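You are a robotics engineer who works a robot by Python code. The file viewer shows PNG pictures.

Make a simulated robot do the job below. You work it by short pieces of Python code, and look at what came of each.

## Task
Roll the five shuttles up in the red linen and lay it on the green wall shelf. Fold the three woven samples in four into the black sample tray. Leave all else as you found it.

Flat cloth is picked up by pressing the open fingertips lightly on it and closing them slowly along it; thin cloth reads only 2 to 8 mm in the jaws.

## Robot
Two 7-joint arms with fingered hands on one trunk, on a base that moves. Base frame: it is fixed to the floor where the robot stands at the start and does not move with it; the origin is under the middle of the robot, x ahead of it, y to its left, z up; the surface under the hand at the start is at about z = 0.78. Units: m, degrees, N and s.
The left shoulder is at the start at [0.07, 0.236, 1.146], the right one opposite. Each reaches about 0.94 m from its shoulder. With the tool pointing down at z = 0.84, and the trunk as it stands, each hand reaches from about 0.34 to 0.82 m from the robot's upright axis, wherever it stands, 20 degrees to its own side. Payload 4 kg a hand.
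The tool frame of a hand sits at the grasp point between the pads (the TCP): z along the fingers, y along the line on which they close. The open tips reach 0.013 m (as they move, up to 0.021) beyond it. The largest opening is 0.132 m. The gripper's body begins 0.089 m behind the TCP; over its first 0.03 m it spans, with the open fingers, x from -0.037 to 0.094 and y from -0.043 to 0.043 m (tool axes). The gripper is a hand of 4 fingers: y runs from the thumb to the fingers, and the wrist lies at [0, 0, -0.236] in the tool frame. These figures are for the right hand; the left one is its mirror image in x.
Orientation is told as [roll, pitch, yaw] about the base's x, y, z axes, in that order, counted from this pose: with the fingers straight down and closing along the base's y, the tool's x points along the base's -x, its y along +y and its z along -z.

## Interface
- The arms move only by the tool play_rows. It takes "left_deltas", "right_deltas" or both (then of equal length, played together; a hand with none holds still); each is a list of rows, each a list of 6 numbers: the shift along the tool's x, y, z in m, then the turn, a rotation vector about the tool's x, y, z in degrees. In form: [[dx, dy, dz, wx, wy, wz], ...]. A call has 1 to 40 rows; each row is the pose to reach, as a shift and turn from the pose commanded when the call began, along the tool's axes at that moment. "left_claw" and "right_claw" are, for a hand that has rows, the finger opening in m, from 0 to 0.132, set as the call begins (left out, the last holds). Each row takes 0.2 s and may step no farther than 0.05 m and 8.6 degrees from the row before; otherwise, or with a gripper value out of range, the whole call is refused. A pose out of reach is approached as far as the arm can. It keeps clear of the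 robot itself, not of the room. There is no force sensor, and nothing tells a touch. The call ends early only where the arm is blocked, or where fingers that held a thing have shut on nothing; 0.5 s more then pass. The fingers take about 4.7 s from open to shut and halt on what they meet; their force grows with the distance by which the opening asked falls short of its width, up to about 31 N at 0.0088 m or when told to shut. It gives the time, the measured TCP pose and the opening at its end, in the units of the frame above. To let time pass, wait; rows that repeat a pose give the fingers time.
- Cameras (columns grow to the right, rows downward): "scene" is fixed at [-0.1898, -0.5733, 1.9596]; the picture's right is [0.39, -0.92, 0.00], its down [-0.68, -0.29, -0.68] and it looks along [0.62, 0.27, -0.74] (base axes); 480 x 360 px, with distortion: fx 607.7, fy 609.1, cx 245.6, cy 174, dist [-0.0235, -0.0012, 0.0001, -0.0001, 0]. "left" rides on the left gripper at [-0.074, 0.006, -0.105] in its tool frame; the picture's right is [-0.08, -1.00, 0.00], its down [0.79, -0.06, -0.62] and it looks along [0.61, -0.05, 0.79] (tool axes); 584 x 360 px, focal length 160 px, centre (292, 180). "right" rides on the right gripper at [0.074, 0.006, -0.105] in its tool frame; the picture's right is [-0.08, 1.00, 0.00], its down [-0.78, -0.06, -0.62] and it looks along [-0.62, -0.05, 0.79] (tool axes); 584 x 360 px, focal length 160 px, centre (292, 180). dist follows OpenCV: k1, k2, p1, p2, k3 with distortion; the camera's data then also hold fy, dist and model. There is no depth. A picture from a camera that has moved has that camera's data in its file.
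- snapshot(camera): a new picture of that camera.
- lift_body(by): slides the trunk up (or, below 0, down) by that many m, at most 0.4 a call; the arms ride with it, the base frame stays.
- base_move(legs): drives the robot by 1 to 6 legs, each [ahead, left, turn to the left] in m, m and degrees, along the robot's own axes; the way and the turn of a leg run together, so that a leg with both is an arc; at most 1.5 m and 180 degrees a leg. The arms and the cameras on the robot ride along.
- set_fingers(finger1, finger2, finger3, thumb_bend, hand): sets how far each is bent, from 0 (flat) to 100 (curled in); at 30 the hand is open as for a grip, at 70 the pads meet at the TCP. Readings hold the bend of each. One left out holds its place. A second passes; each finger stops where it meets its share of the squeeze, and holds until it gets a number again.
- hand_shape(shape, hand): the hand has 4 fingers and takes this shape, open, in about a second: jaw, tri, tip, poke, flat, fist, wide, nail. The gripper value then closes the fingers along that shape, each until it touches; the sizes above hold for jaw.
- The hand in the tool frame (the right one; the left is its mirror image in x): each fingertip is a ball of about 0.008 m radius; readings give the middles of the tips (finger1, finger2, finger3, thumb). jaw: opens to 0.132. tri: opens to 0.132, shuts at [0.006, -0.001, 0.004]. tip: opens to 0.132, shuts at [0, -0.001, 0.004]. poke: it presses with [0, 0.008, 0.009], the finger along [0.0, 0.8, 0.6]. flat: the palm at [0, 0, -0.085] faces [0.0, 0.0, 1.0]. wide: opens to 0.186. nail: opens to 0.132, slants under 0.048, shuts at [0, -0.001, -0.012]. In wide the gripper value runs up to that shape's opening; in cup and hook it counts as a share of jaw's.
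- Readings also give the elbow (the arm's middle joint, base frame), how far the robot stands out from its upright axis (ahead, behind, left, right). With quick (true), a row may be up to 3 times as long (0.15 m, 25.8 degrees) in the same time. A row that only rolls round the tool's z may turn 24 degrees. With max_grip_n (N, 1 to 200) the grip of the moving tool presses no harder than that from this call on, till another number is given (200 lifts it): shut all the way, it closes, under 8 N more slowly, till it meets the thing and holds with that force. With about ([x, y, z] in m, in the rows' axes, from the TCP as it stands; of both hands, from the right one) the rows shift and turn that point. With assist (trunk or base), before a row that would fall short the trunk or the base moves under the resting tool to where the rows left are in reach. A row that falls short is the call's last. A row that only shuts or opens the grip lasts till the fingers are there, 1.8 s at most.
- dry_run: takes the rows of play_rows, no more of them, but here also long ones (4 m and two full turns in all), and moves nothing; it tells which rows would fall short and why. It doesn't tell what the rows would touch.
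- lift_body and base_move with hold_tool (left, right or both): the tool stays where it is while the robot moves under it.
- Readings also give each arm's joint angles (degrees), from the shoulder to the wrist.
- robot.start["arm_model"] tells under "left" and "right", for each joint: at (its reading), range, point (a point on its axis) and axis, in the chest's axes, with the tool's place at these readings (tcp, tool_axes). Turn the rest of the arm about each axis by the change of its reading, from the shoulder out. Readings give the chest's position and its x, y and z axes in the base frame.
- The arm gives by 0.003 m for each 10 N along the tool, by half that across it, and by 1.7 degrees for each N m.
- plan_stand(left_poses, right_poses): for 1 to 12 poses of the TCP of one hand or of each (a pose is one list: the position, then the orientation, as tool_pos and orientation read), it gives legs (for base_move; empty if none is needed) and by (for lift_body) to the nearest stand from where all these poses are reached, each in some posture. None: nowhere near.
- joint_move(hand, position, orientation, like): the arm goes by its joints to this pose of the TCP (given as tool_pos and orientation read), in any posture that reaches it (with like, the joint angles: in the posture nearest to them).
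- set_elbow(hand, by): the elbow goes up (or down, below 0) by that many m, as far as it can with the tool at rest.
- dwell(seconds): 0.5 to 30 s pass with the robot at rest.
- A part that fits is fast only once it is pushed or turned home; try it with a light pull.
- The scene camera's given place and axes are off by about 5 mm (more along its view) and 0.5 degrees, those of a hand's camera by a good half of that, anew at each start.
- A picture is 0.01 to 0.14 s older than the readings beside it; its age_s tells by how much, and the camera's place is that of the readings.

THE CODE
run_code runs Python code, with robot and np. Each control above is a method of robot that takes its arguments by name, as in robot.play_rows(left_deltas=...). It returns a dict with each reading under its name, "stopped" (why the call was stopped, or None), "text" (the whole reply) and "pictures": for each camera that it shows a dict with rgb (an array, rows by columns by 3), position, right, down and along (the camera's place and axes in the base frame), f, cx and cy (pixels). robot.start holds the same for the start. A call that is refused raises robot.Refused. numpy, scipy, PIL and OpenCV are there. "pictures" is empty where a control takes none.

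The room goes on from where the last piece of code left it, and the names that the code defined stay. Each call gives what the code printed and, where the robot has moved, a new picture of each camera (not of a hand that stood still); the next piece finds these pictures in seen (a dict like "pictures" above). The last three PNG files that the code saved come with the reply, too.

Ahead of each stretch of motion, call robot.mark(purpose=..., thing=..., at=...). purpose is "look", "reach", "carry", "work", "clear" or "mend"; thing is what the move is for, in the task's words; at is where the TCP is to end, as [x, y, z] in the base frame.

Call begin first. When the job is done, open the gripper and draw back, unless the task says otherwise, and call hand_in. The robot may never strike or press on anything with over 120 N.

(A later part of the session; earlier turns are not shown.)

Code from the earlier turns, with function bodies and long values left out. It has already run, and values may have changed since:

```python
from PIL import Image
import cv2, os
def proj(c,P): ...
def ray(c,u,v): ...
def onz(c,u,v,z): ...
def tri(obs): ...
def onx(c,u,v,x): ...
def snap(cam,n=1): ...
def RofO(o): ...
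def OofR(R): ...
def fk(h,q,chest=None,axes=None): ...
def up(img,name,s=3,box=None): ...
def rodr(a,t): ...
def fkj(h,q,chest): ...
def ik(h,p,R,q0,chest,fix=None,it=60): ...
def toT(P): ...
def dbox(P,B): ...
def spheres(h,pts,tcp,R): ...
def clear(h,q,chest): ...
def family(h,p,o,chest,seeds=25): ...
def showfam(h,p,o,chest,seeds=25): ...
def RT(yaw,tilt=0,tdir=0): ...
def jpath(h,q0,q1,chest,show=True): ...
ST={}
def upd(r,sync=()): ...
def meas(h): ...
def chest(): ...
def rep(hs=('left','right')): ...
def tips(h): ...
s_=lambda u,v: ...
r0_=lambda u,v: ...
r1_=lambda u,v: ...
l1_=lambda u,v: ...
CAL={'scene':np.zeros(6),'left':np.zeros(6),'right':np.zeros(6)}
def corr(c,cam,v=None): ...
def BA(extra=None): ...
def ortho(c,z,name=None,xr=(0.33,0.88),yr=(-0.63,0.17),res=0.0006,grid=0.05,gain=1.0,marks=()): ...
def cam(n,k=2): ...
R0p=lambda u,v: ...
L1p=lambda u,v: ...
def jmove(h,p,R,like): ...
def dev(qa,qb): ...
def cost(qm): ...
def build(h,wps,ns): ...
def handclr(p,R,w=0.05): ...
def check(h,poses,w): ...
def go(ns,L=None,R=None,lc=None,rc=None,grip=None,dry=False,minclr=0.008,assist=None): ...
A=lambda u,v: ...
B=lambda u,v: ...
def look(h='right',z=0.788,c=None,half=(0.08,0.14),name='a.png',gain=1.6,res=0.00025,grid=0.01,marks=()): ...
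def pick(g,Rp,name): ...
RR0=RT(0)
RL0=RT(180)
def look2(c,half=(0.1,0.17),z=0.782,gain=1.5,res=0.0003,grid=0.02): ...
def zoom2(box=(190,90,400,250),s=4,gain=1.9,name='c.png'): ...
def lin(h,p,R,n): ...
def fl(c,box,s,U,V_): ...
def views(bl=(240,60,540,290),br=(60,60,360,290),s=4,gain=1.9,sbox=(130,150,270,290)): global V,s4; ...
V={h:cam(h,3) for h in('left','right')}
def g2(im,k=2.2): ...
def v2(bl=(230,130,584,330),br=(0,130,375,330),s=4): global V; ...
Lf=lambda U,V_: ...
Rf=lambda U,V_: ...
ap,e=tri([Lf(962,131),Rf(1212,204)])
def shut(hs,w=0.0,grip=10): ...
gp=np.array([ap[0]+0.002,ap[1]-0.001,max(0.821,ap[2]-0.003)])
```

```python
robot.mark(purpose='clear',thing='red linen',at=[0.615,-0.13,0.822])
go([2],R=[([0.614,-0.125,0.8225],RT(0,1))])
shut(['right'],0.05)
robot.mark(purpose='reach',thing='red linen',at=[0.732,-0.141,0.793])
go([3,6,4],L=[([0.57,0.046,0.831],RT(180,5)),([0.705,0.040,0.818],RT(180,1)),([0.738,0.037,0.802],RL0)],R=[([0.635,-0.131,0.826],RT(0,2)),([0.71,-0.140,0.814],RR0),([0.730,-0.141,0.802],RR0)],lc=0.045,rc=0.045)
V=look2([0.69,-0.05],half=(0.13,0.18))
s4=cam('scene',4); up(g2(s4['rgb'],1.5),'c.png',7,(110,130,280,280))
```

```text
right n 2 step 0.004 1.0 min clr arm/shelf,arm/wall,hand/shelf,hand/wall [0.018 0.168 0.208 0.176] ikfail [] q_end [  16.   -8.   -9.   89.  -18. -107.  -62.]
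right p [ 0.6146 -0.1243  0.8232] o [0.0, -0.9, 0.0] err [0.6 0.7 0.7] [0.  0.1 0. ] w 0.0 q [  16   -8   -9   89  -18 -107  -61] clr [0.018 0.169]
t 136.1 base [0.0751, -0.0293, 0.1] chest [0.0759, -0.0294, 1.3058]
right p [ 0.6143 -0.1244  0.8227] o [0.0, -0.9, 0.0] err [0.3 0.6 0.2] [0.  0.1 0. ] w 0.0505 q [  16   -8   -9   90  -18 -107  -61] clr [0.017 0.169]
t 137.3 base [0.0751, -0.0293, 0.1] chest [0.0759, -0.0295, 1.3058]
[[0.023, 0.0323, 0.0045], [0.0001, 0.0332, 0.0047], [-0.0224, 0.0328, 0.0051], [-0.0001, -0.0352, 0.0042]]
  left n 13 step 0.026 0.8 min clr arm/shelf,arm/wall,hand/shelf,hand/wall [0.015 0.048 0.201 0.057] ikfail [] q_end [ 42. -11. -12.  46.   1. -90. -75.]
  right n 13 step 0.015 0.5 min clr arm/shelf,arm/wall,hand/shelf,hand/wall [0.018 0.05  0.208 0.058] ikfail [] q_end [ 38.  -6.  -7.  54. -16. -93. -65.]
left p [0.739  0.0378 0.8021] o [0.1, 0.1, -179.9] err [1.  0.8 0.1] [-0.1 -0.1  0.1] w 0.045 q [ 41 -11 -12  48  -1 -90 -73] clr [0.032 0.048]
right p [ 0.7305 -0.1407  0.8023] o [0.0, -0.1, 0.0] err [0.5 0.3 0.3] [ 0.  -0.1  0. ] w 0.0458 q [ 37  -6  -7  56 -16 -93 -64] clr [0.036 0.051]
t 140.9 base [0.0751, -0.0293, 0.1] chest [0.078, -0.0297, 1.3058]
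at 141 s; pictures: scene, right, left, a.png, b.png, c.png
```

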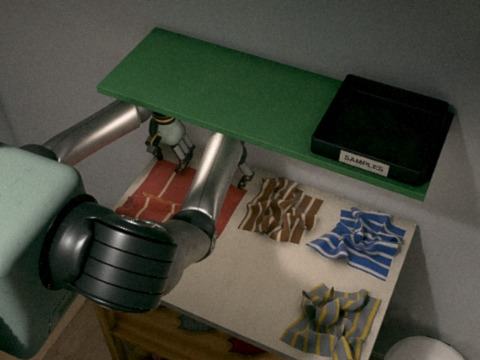

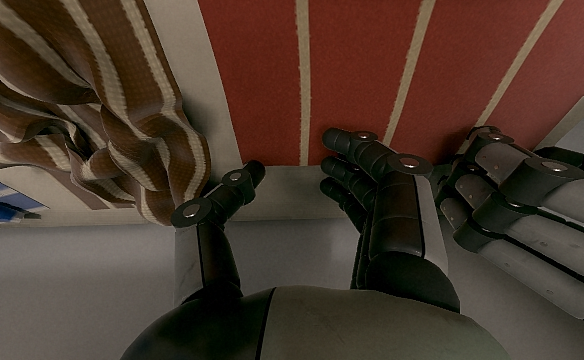

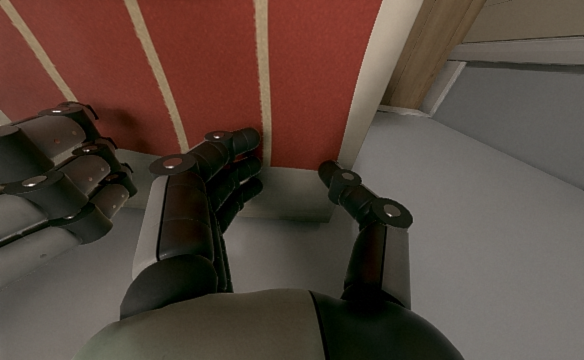

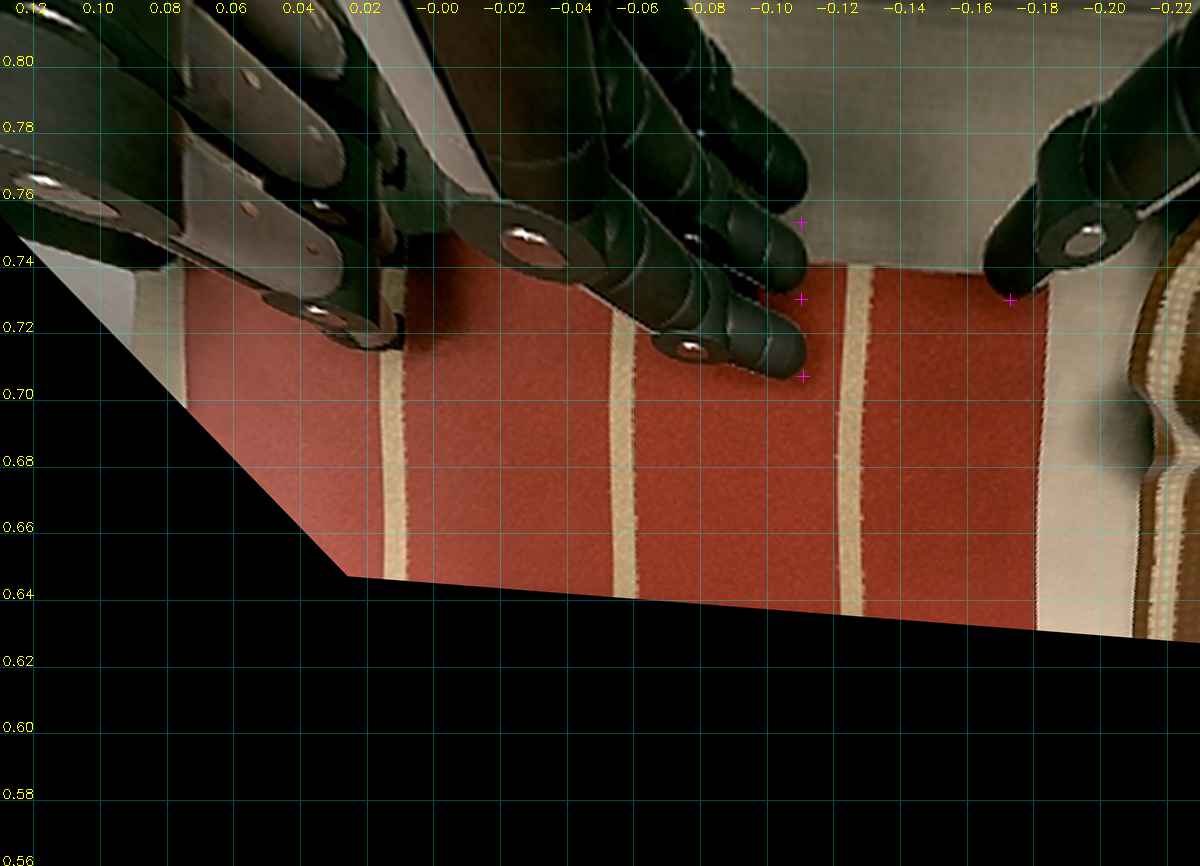

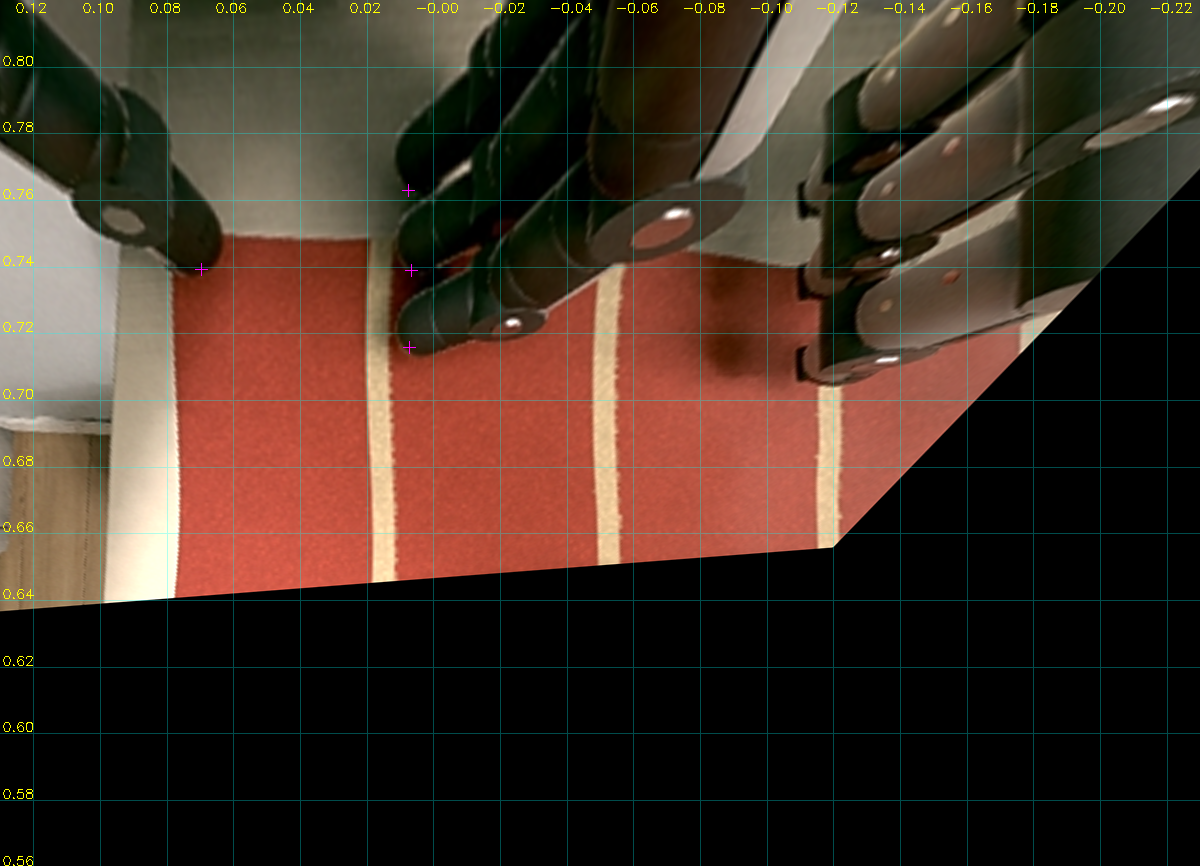

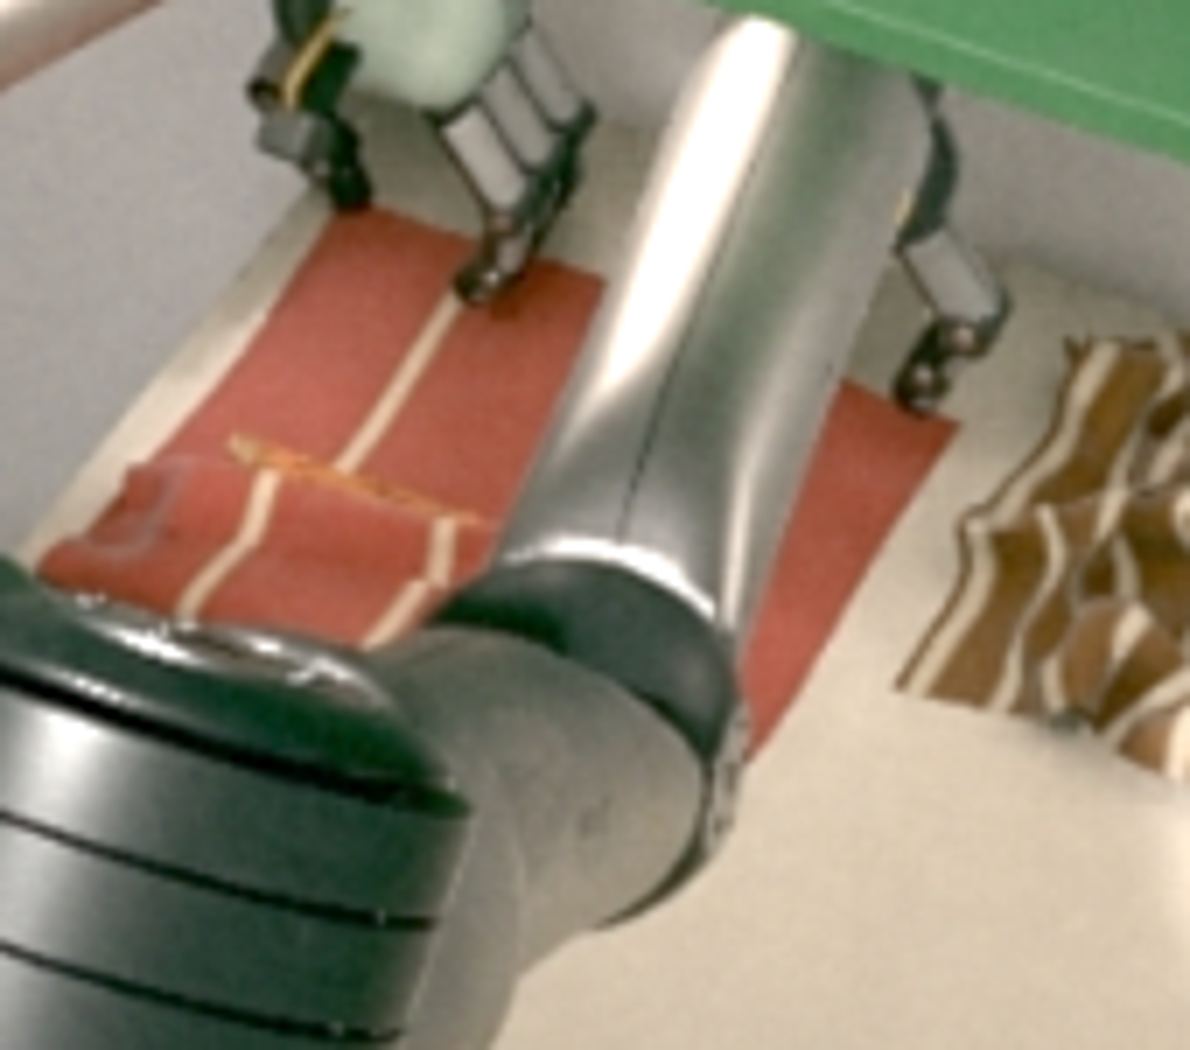

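```python
V={h:cam(h,3) for h in('left','right')}
ims=[]
for h in('left','right'):
    im=g2(V[h]['rgb'],3.5); box=(225,115,360,215); s=6
    a=np.array(Image.fromarray(im.astype(np.uint8)).crop(box).resize((135*s,100*s),Image.BICUBIC))
    for t,r_ in zip(tips(h),(.008,.008,.008,.009)):
        uv=(proj(V[h],t)-box[:2])*s; d=(t-V[h]['position'])@V[h]['along']
        cv2.circle(a,(int(uv[0]),int(uv[1])),int(160*r_/d*s),(255,0,255),1); print(h,uv.round(0))
    ims.append(a)
up(np.hstack(ims),'a.png',1)
```

```text
left [155. 144.]
left [166. 306.]
left [187. 437.]
left [634. 345.]
right [611. 134.]
right [606. 292.]
right [599. 423.]
right [151. 329.]
at 141 s; pictures: a.png
```

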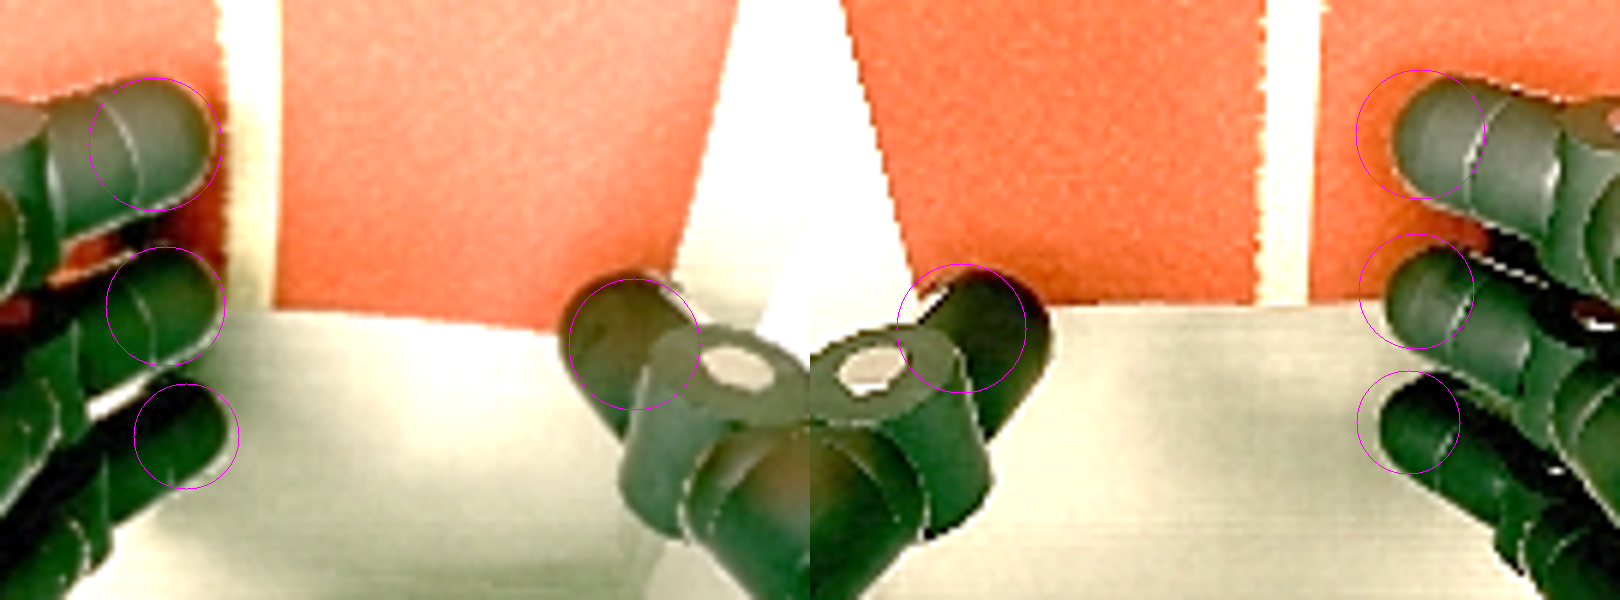

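```python
CAL['right'][:2]+=[-0.0038,-0.0008]; CAL['left'][:2]+=[0.0012,0.0008]
robot.mark(purpose='mend',thing='red linen',at=[0.56,-0.14,0.84])
go([4,6,2],L=[([0.70,0.045,0.83],RT(180,14)),([0.575,0.058,0.85],RT(180,20)),([0.555,0.06,0.846],RT(180,14))],R=[([0.695,-0.143,0.83],RT(0,14)),([0.58,-0.14,0.85],RT(0,20)),([0.56,-0.138,0.846],RT(0,14))])
v2(bl=(200,110,584,300),br=(0,110,384,300)); s4=cam('scene',4); up(g2(s4['rgb'],1.5),'c.png',8,(110,160,260,280))
```

```text
left n 12 step 0.025 4.7 min clr arm/shelf,arm/wall,hand/shelf,hand/wall [0.015 0.055 0.179 0.06 ] ikfail [] q_end [   5.    6.  -28.  112.    4. -102.  -65.]
  right n 12 step 0.023 4.7 min clr arm/shelf,arm/wall,hand/shelf,hand/wall [0.015 0.056 0.178 0.061] ikfail [] q_end [   2.   -1.  -15.  113.  -18. -102.  -57.]
left p [0.5548 0.0611 0.846 ] o [-0.1, 14.2, 179.8] err [-0.2  1.1  0. ] [ 0.1 -0.2 -0.2] w 0.045 q [   5    7  -29  112    6 -101  -66] clr [0.064 0.256]
right p [ 0.5597 -0.1378  0.8461] o [-0.1, -14.0, 0.2] err [-0.3  0.2  0.1] [-0.1 -0.   0.2] w 0.0458 q [   2    0  -16  113  -18 -101  -56] clr [0.053 0.244]
t 143.8 base [0.0751, -0.0293, 0.1] chest [0.0756, -0.0295, 1.3054]
at 144 s; pictures: scene, right, left, a.png, b.png, c.png
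```

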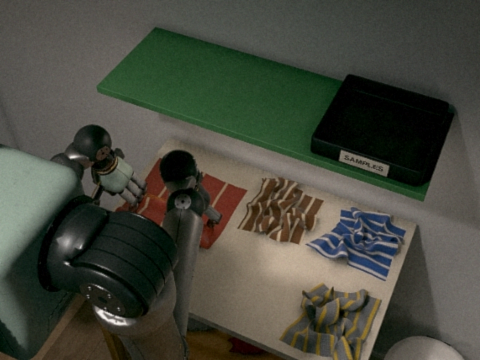

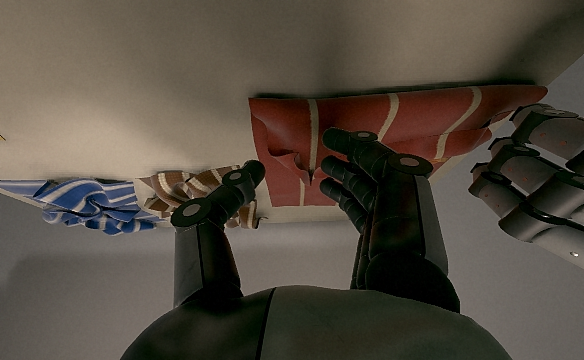

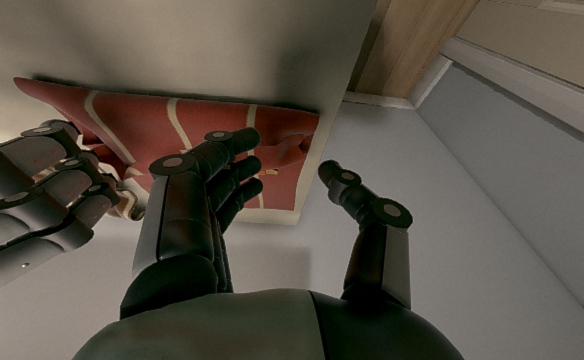

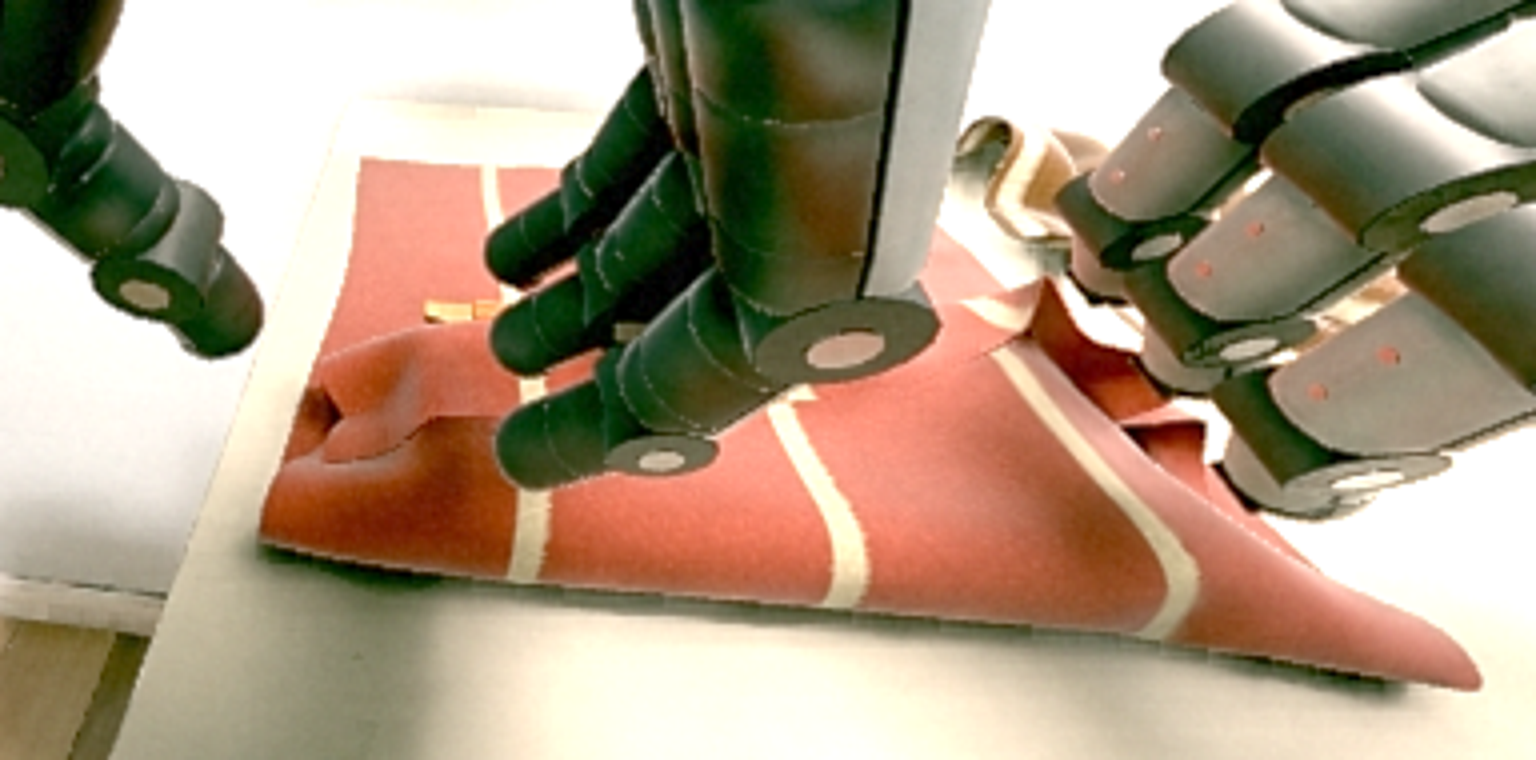

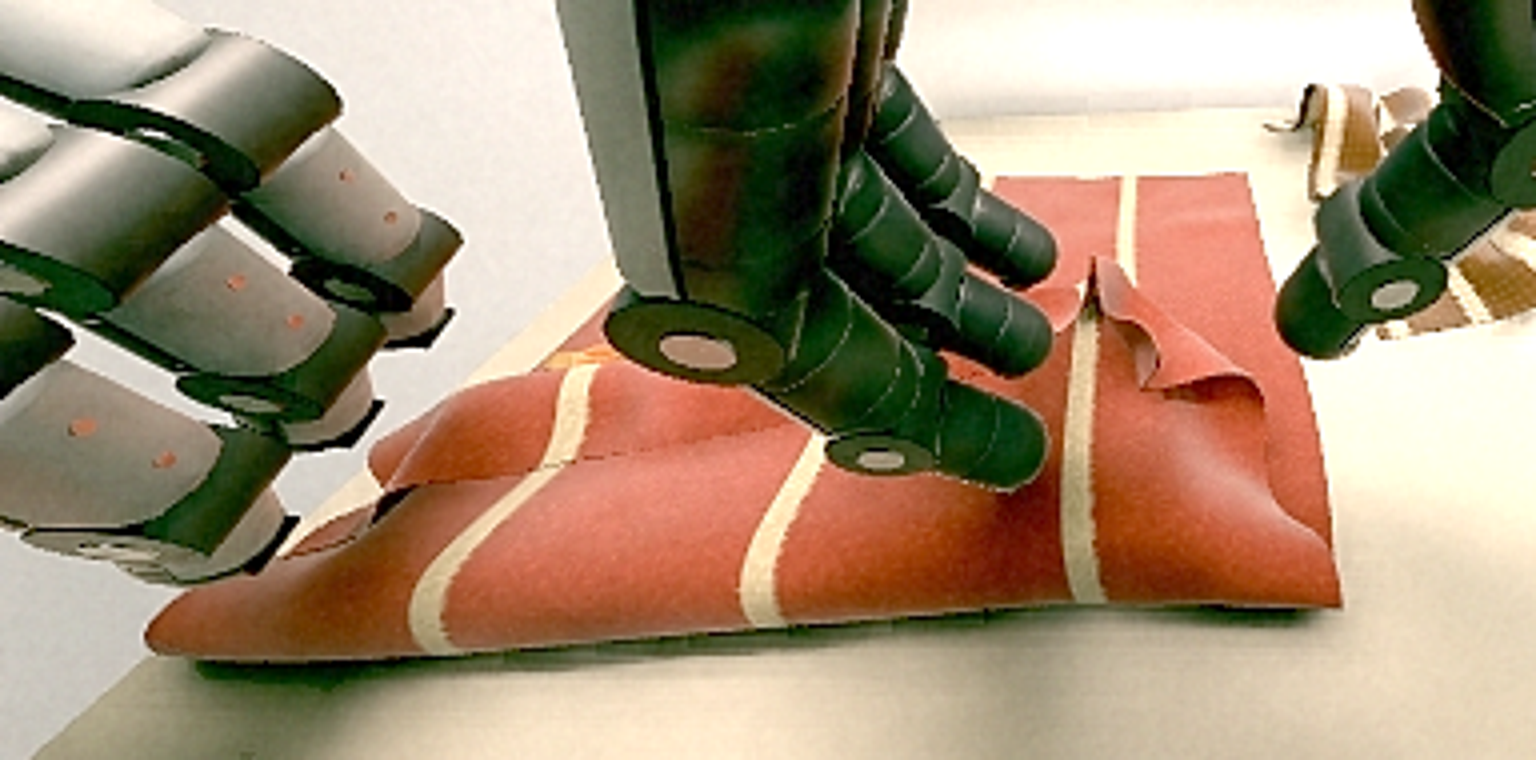

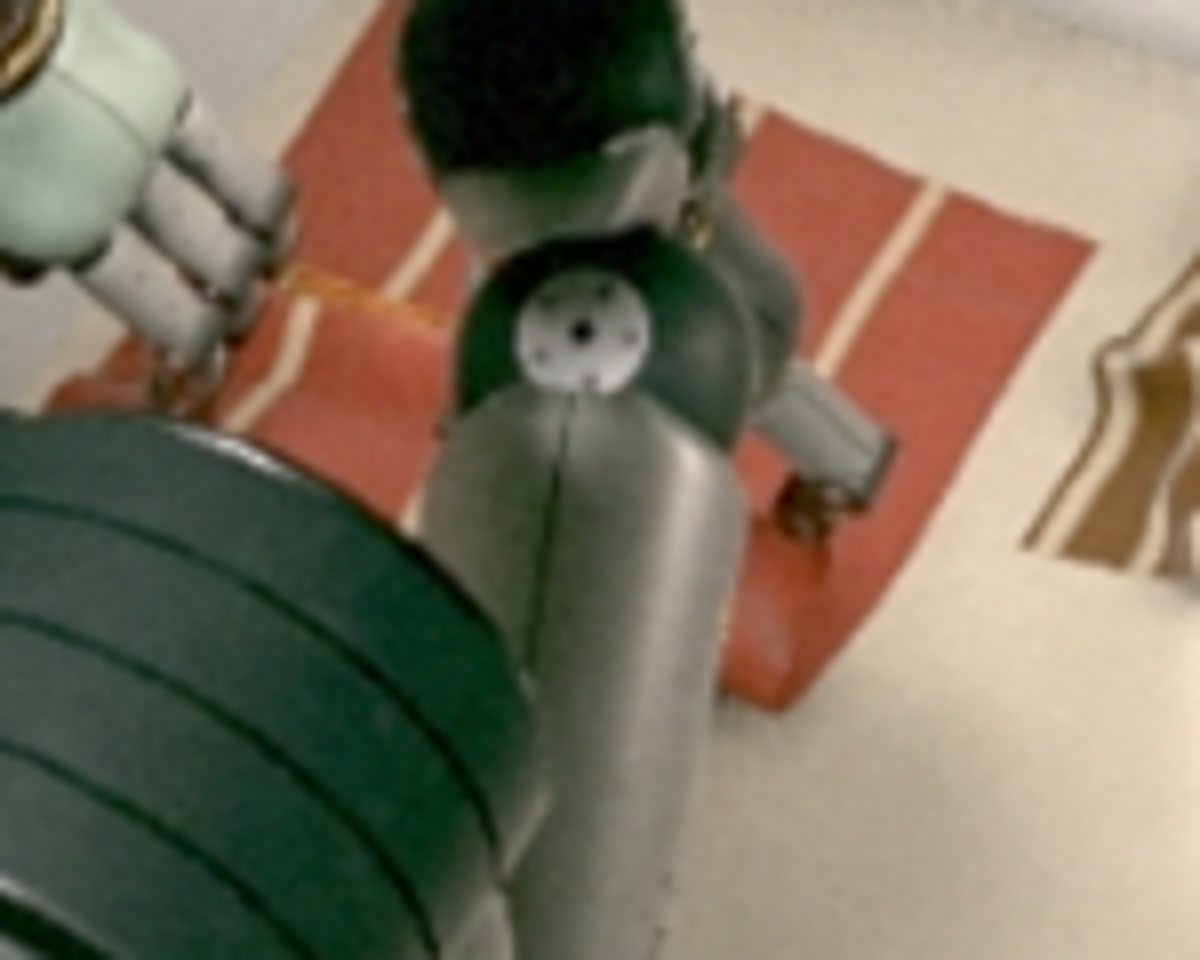

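```python
Lf=lambda U,V_:fl(V['left'],(200,110),4,U,V_); Rf=lambda U,V_:fl(V['right'],(0,110),4,U,V_)
for n,a,b in [('fin apex',Lf(1046,279),Rf(1095,258)),('fin base',Lf(1030,335),Rf(1086,312)),('R fold corner',Lf(1205,424),Rf(1258,377)),('R tip',Lf(1120,426),Rf(1142,388)),('L pleat',Lf(432,420),Rf(400,489)),('L tip',Lf(322,460),Rf(298,553)),('L fold corner',Lf(315,385),Rf(370,462)),('orange FL',Lf(428,303),Rf(556,354)),('near L stripe',Lf(525,582),Rf(435,653)),('near M stripe',Lf(842,607),Rf(765,627)),('near R stripe',Lf(1152,638),Rf(1088,603)),('R end',Lf(1480,688),Rf(1340,605)),('L end',Lf(262,540),Rf(150,650)),('M stripe knee',Lf(832,500),Rf(762,555))]:
    p,e=tri([a,b]); print(n,p.round(4),np.round(e,4))
```

```text
fin apex [ 0.6126 -0.1216  0.8231] [0.0001 0.0001]
fin base [ 0.603  -0.1181  0.8109] [0.0001 0.0001]
R fold corner [ 0.5907 -0.1668  0.7926] [0.0002 0.0002]
R tip [ 0.5824 -0.1328  0.7995] [0.0004 0.0004]
L pleat [0.5665 0.0464 0.801 ] [0.0006 0.0006]
L tip [0.5605 0.074  0.7884] [0.0014 0.0014]
L fold corner [0.5863 0.0794 0.7891] [0.001 0.001]
orange FL [0.6179 0.0469 0.7963] [0.001 0.001]
near L stripe [0.5346 0.0242 0.7848] [0.0008 0.0008]
near M stripe [ 0.5346 -0.0459  0.7845] [0.0009 0.0009]
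near R stripe [ 0.5364 -0.1171  0.7787] [0.0006 0.0006]
R end [ 0.5298 -0.1752  0.7813] [0.0006 0.0006]
L end [0.539  0.0855 0.787 ] [0.0005 0.0005]
M stripe knee [ 0.5482 -0.0452  0.798 ] [0.0046 0.0046]
at 144 s; pictures: none, as the robot has not moved
```

```python
robot.mark(purpose='mend',thing='red linen',at=[0.612,-0.122,0.823])
go([5,2],R=[([0.607,-0.1225,0.832],RT(0,9)),([0.6125,-0.1215,0.8215],RT(0,5))],rc=0.04)
shut(['right'])
go([4,5],R=[([0.59,-0.122,0.848],RT(0,16)),([0.53,-0.122,0.866],RT(0,18))])
v2(bl=(200,110,584,300),br=(0,110,384,300)); s4=cam('scene',2); up(g2(s4['rgb'],1.5),'c.png',8,(110,160,260,280))
```

```text
right n 7 step 0.014 2.4 min clr arm/shelf,arm/wall,hand/shelf,hand/wall [0.017 0.176 0.184 0.176] ikfail [] q_end [  14.   -6.  -12.   93.  -17. -104.  -61.]
right p [ 0.6119 -0.1201  0.8217] o [0.2, -4.9, 0.0] err [-0.6  1.4  0.2] [0.2 0.1 0. ] w 0.041 q [  14   -6  -12   93  -17 -104  -60] clr [0.02  0.178]
t 145.7 base [0.0751, -0.0293, 0.1] chest [0.0757, -0.0293, 1.3054]
right p [ 0.6121 -0.1206  0.8222] o [0.2, -4.9, 0.0] err [-0.4  0.9  0.7] [0.2 0.1 0. ] w 0.0 q [  14   -6  -12   93  -17 -104  -60] clr [0.019 0.178]
t 148.6 base [0.0751, -0.0293, 0.1] chest [0.0756, -0.0294, 1.3055]
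[[0.0236, -0.0039, 0.0034], [-0.0006, 0.0069, 0.0083], [-0.0229, -0.0052, 0.0027], [-0.0001, -0.0102, 0.0038]]
  right n 9 step 0.016 3.7 min clr arm/shelf,arm/wall,hand/shelf,hand/wall [0.019 0.181 0.169 0.178] ikfail [] q_end [  -2.    4.  -22.  121.  -18. -102.  -50.]
right p [ 0.5301 -0.1216  0.8652] o [0.2, -17.8, 0.1] err [ 0.1  0.4 -0.8] [0.2 0.2 0.2] w 0.0 q [  -1    5  -24  120  -15 -101  -51] clr [0.09 0.28]
t 150.9 base [0.0751, -0.0293, 0.1] chest [0.0752, -0.0296, 1.3056]
at 151 s; pictures: scene, right, a.png, b.png, c.png
```

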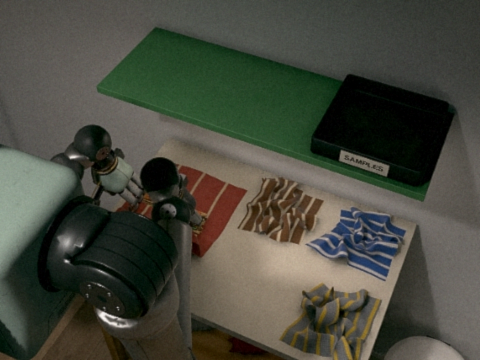

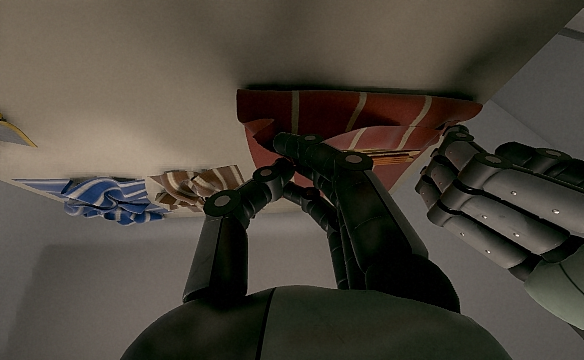

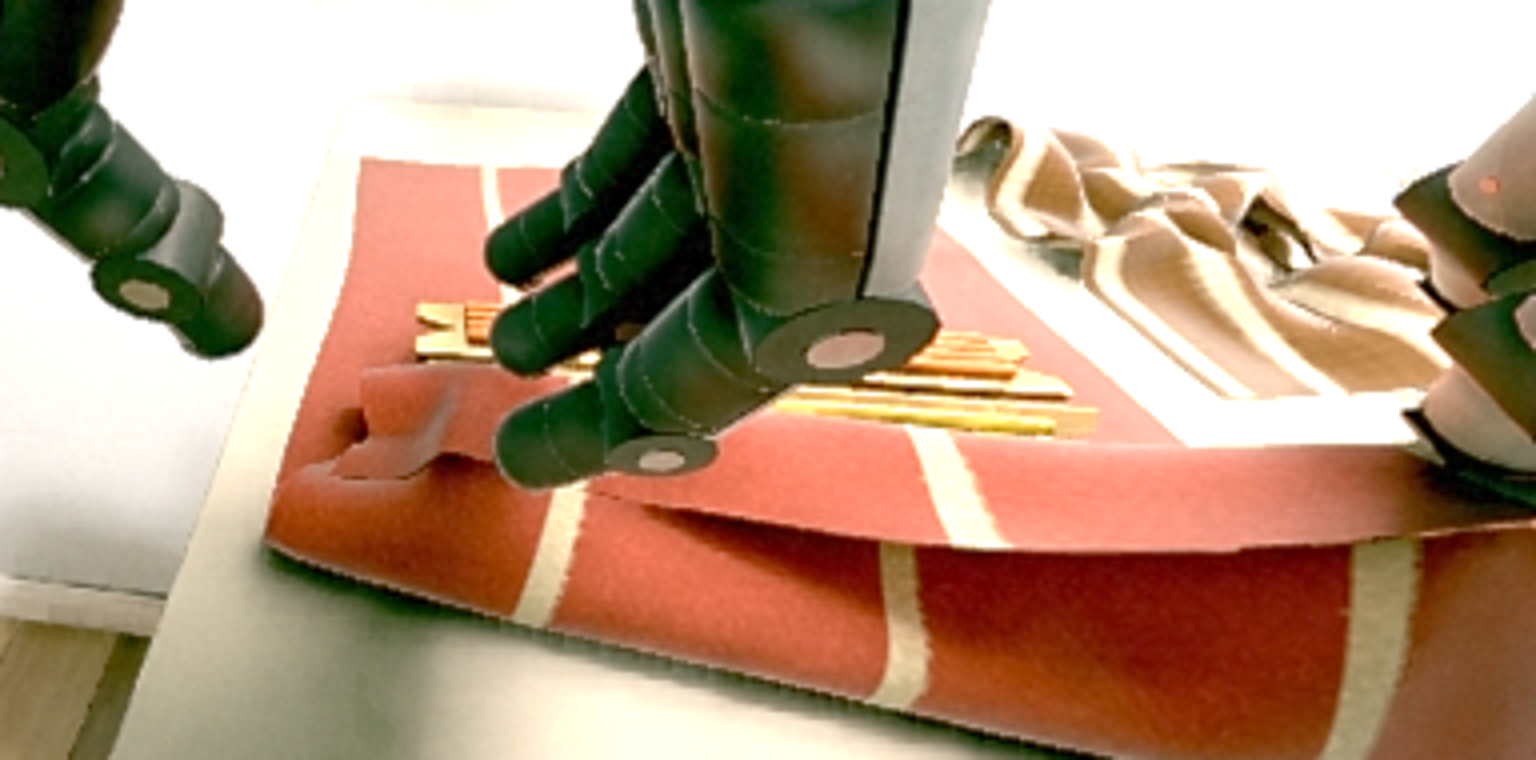

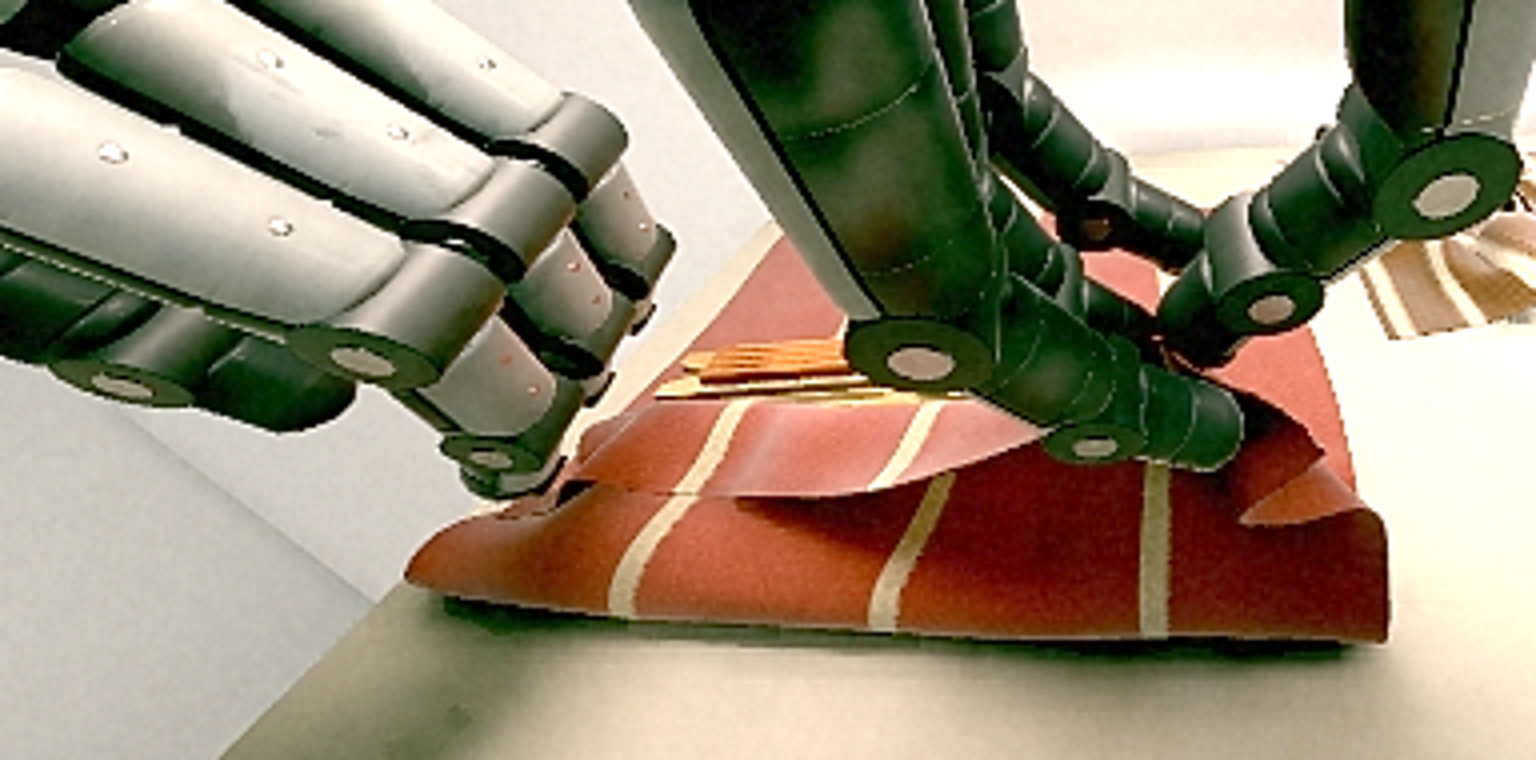

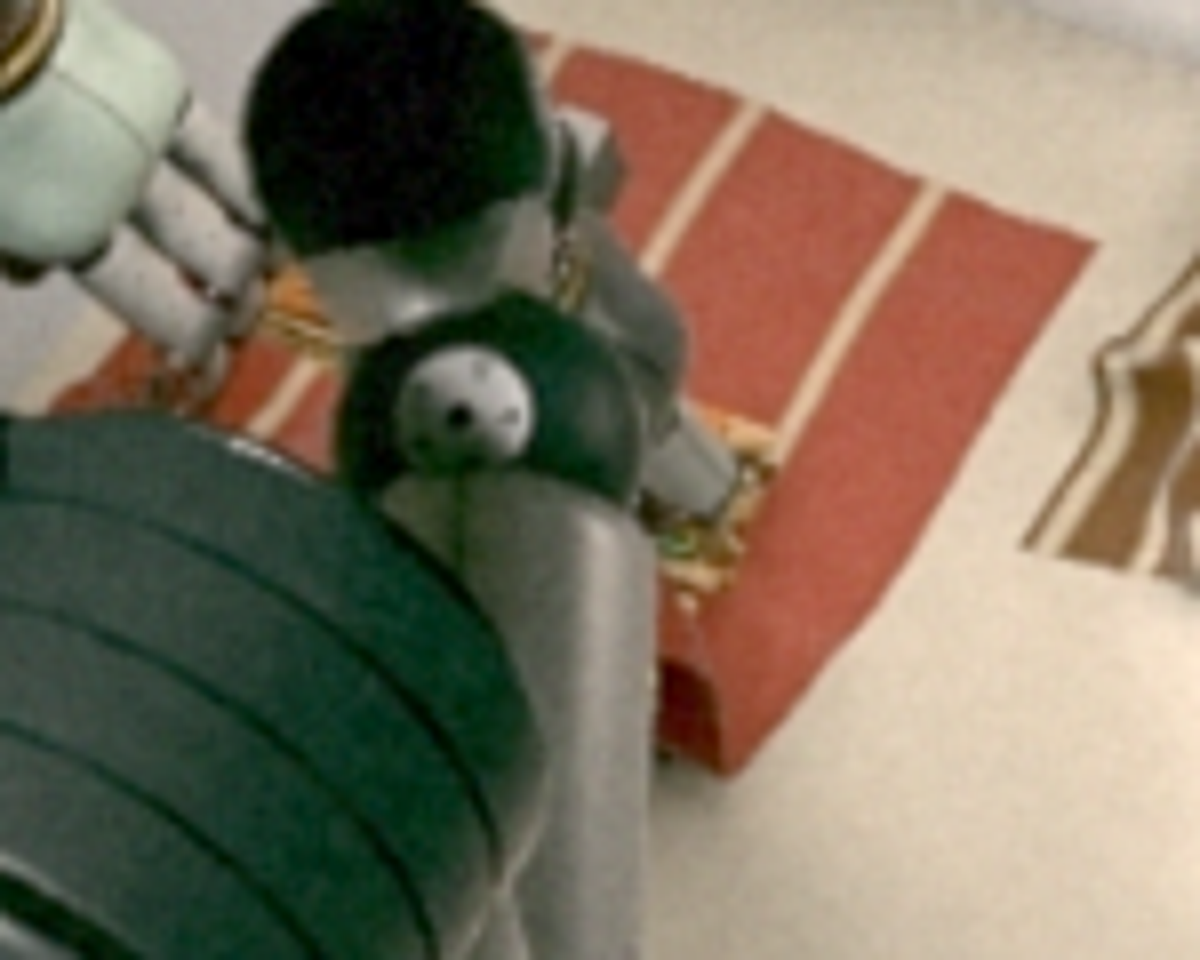

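```python
go([4,5],R=[([0.47,-0.123,0.845],RT(0,12)),([0.428,-0.125,0.806],RT(0,3))])
v2(bl=(200,110,584,330),br=(0,90,384,300)); s4=cam('scene',2); up(g2(s4['rgb'],1.5),'c.png',8,(110,160,260,280))
```

```text
right n 9 step 0.021 2.4 min clr arm/shelf,arm/wall,hand/shelf,hand/wall [0.094 0.285 0.174 0.265] ikfail [] q_end [ -13.    2.  -21.  121.  -13. -106.  -56.]
right p [ 0.4284 -0.1246  0.8061] o [0.0, -3.0, 0.1] err [0.4 0.4 0.1] [ 0.  -0.   0.1] w 0.0 q [ -13    2  -22  121  -13 -106  -56] clr [0.146 0.359]
t 153.1 base [0.0751, -0.0293, 0.1] chest [0.0751, -0.0296, 1.3058]
at 153 s; pictures: scene, right, a.png, b.png, c.png
```

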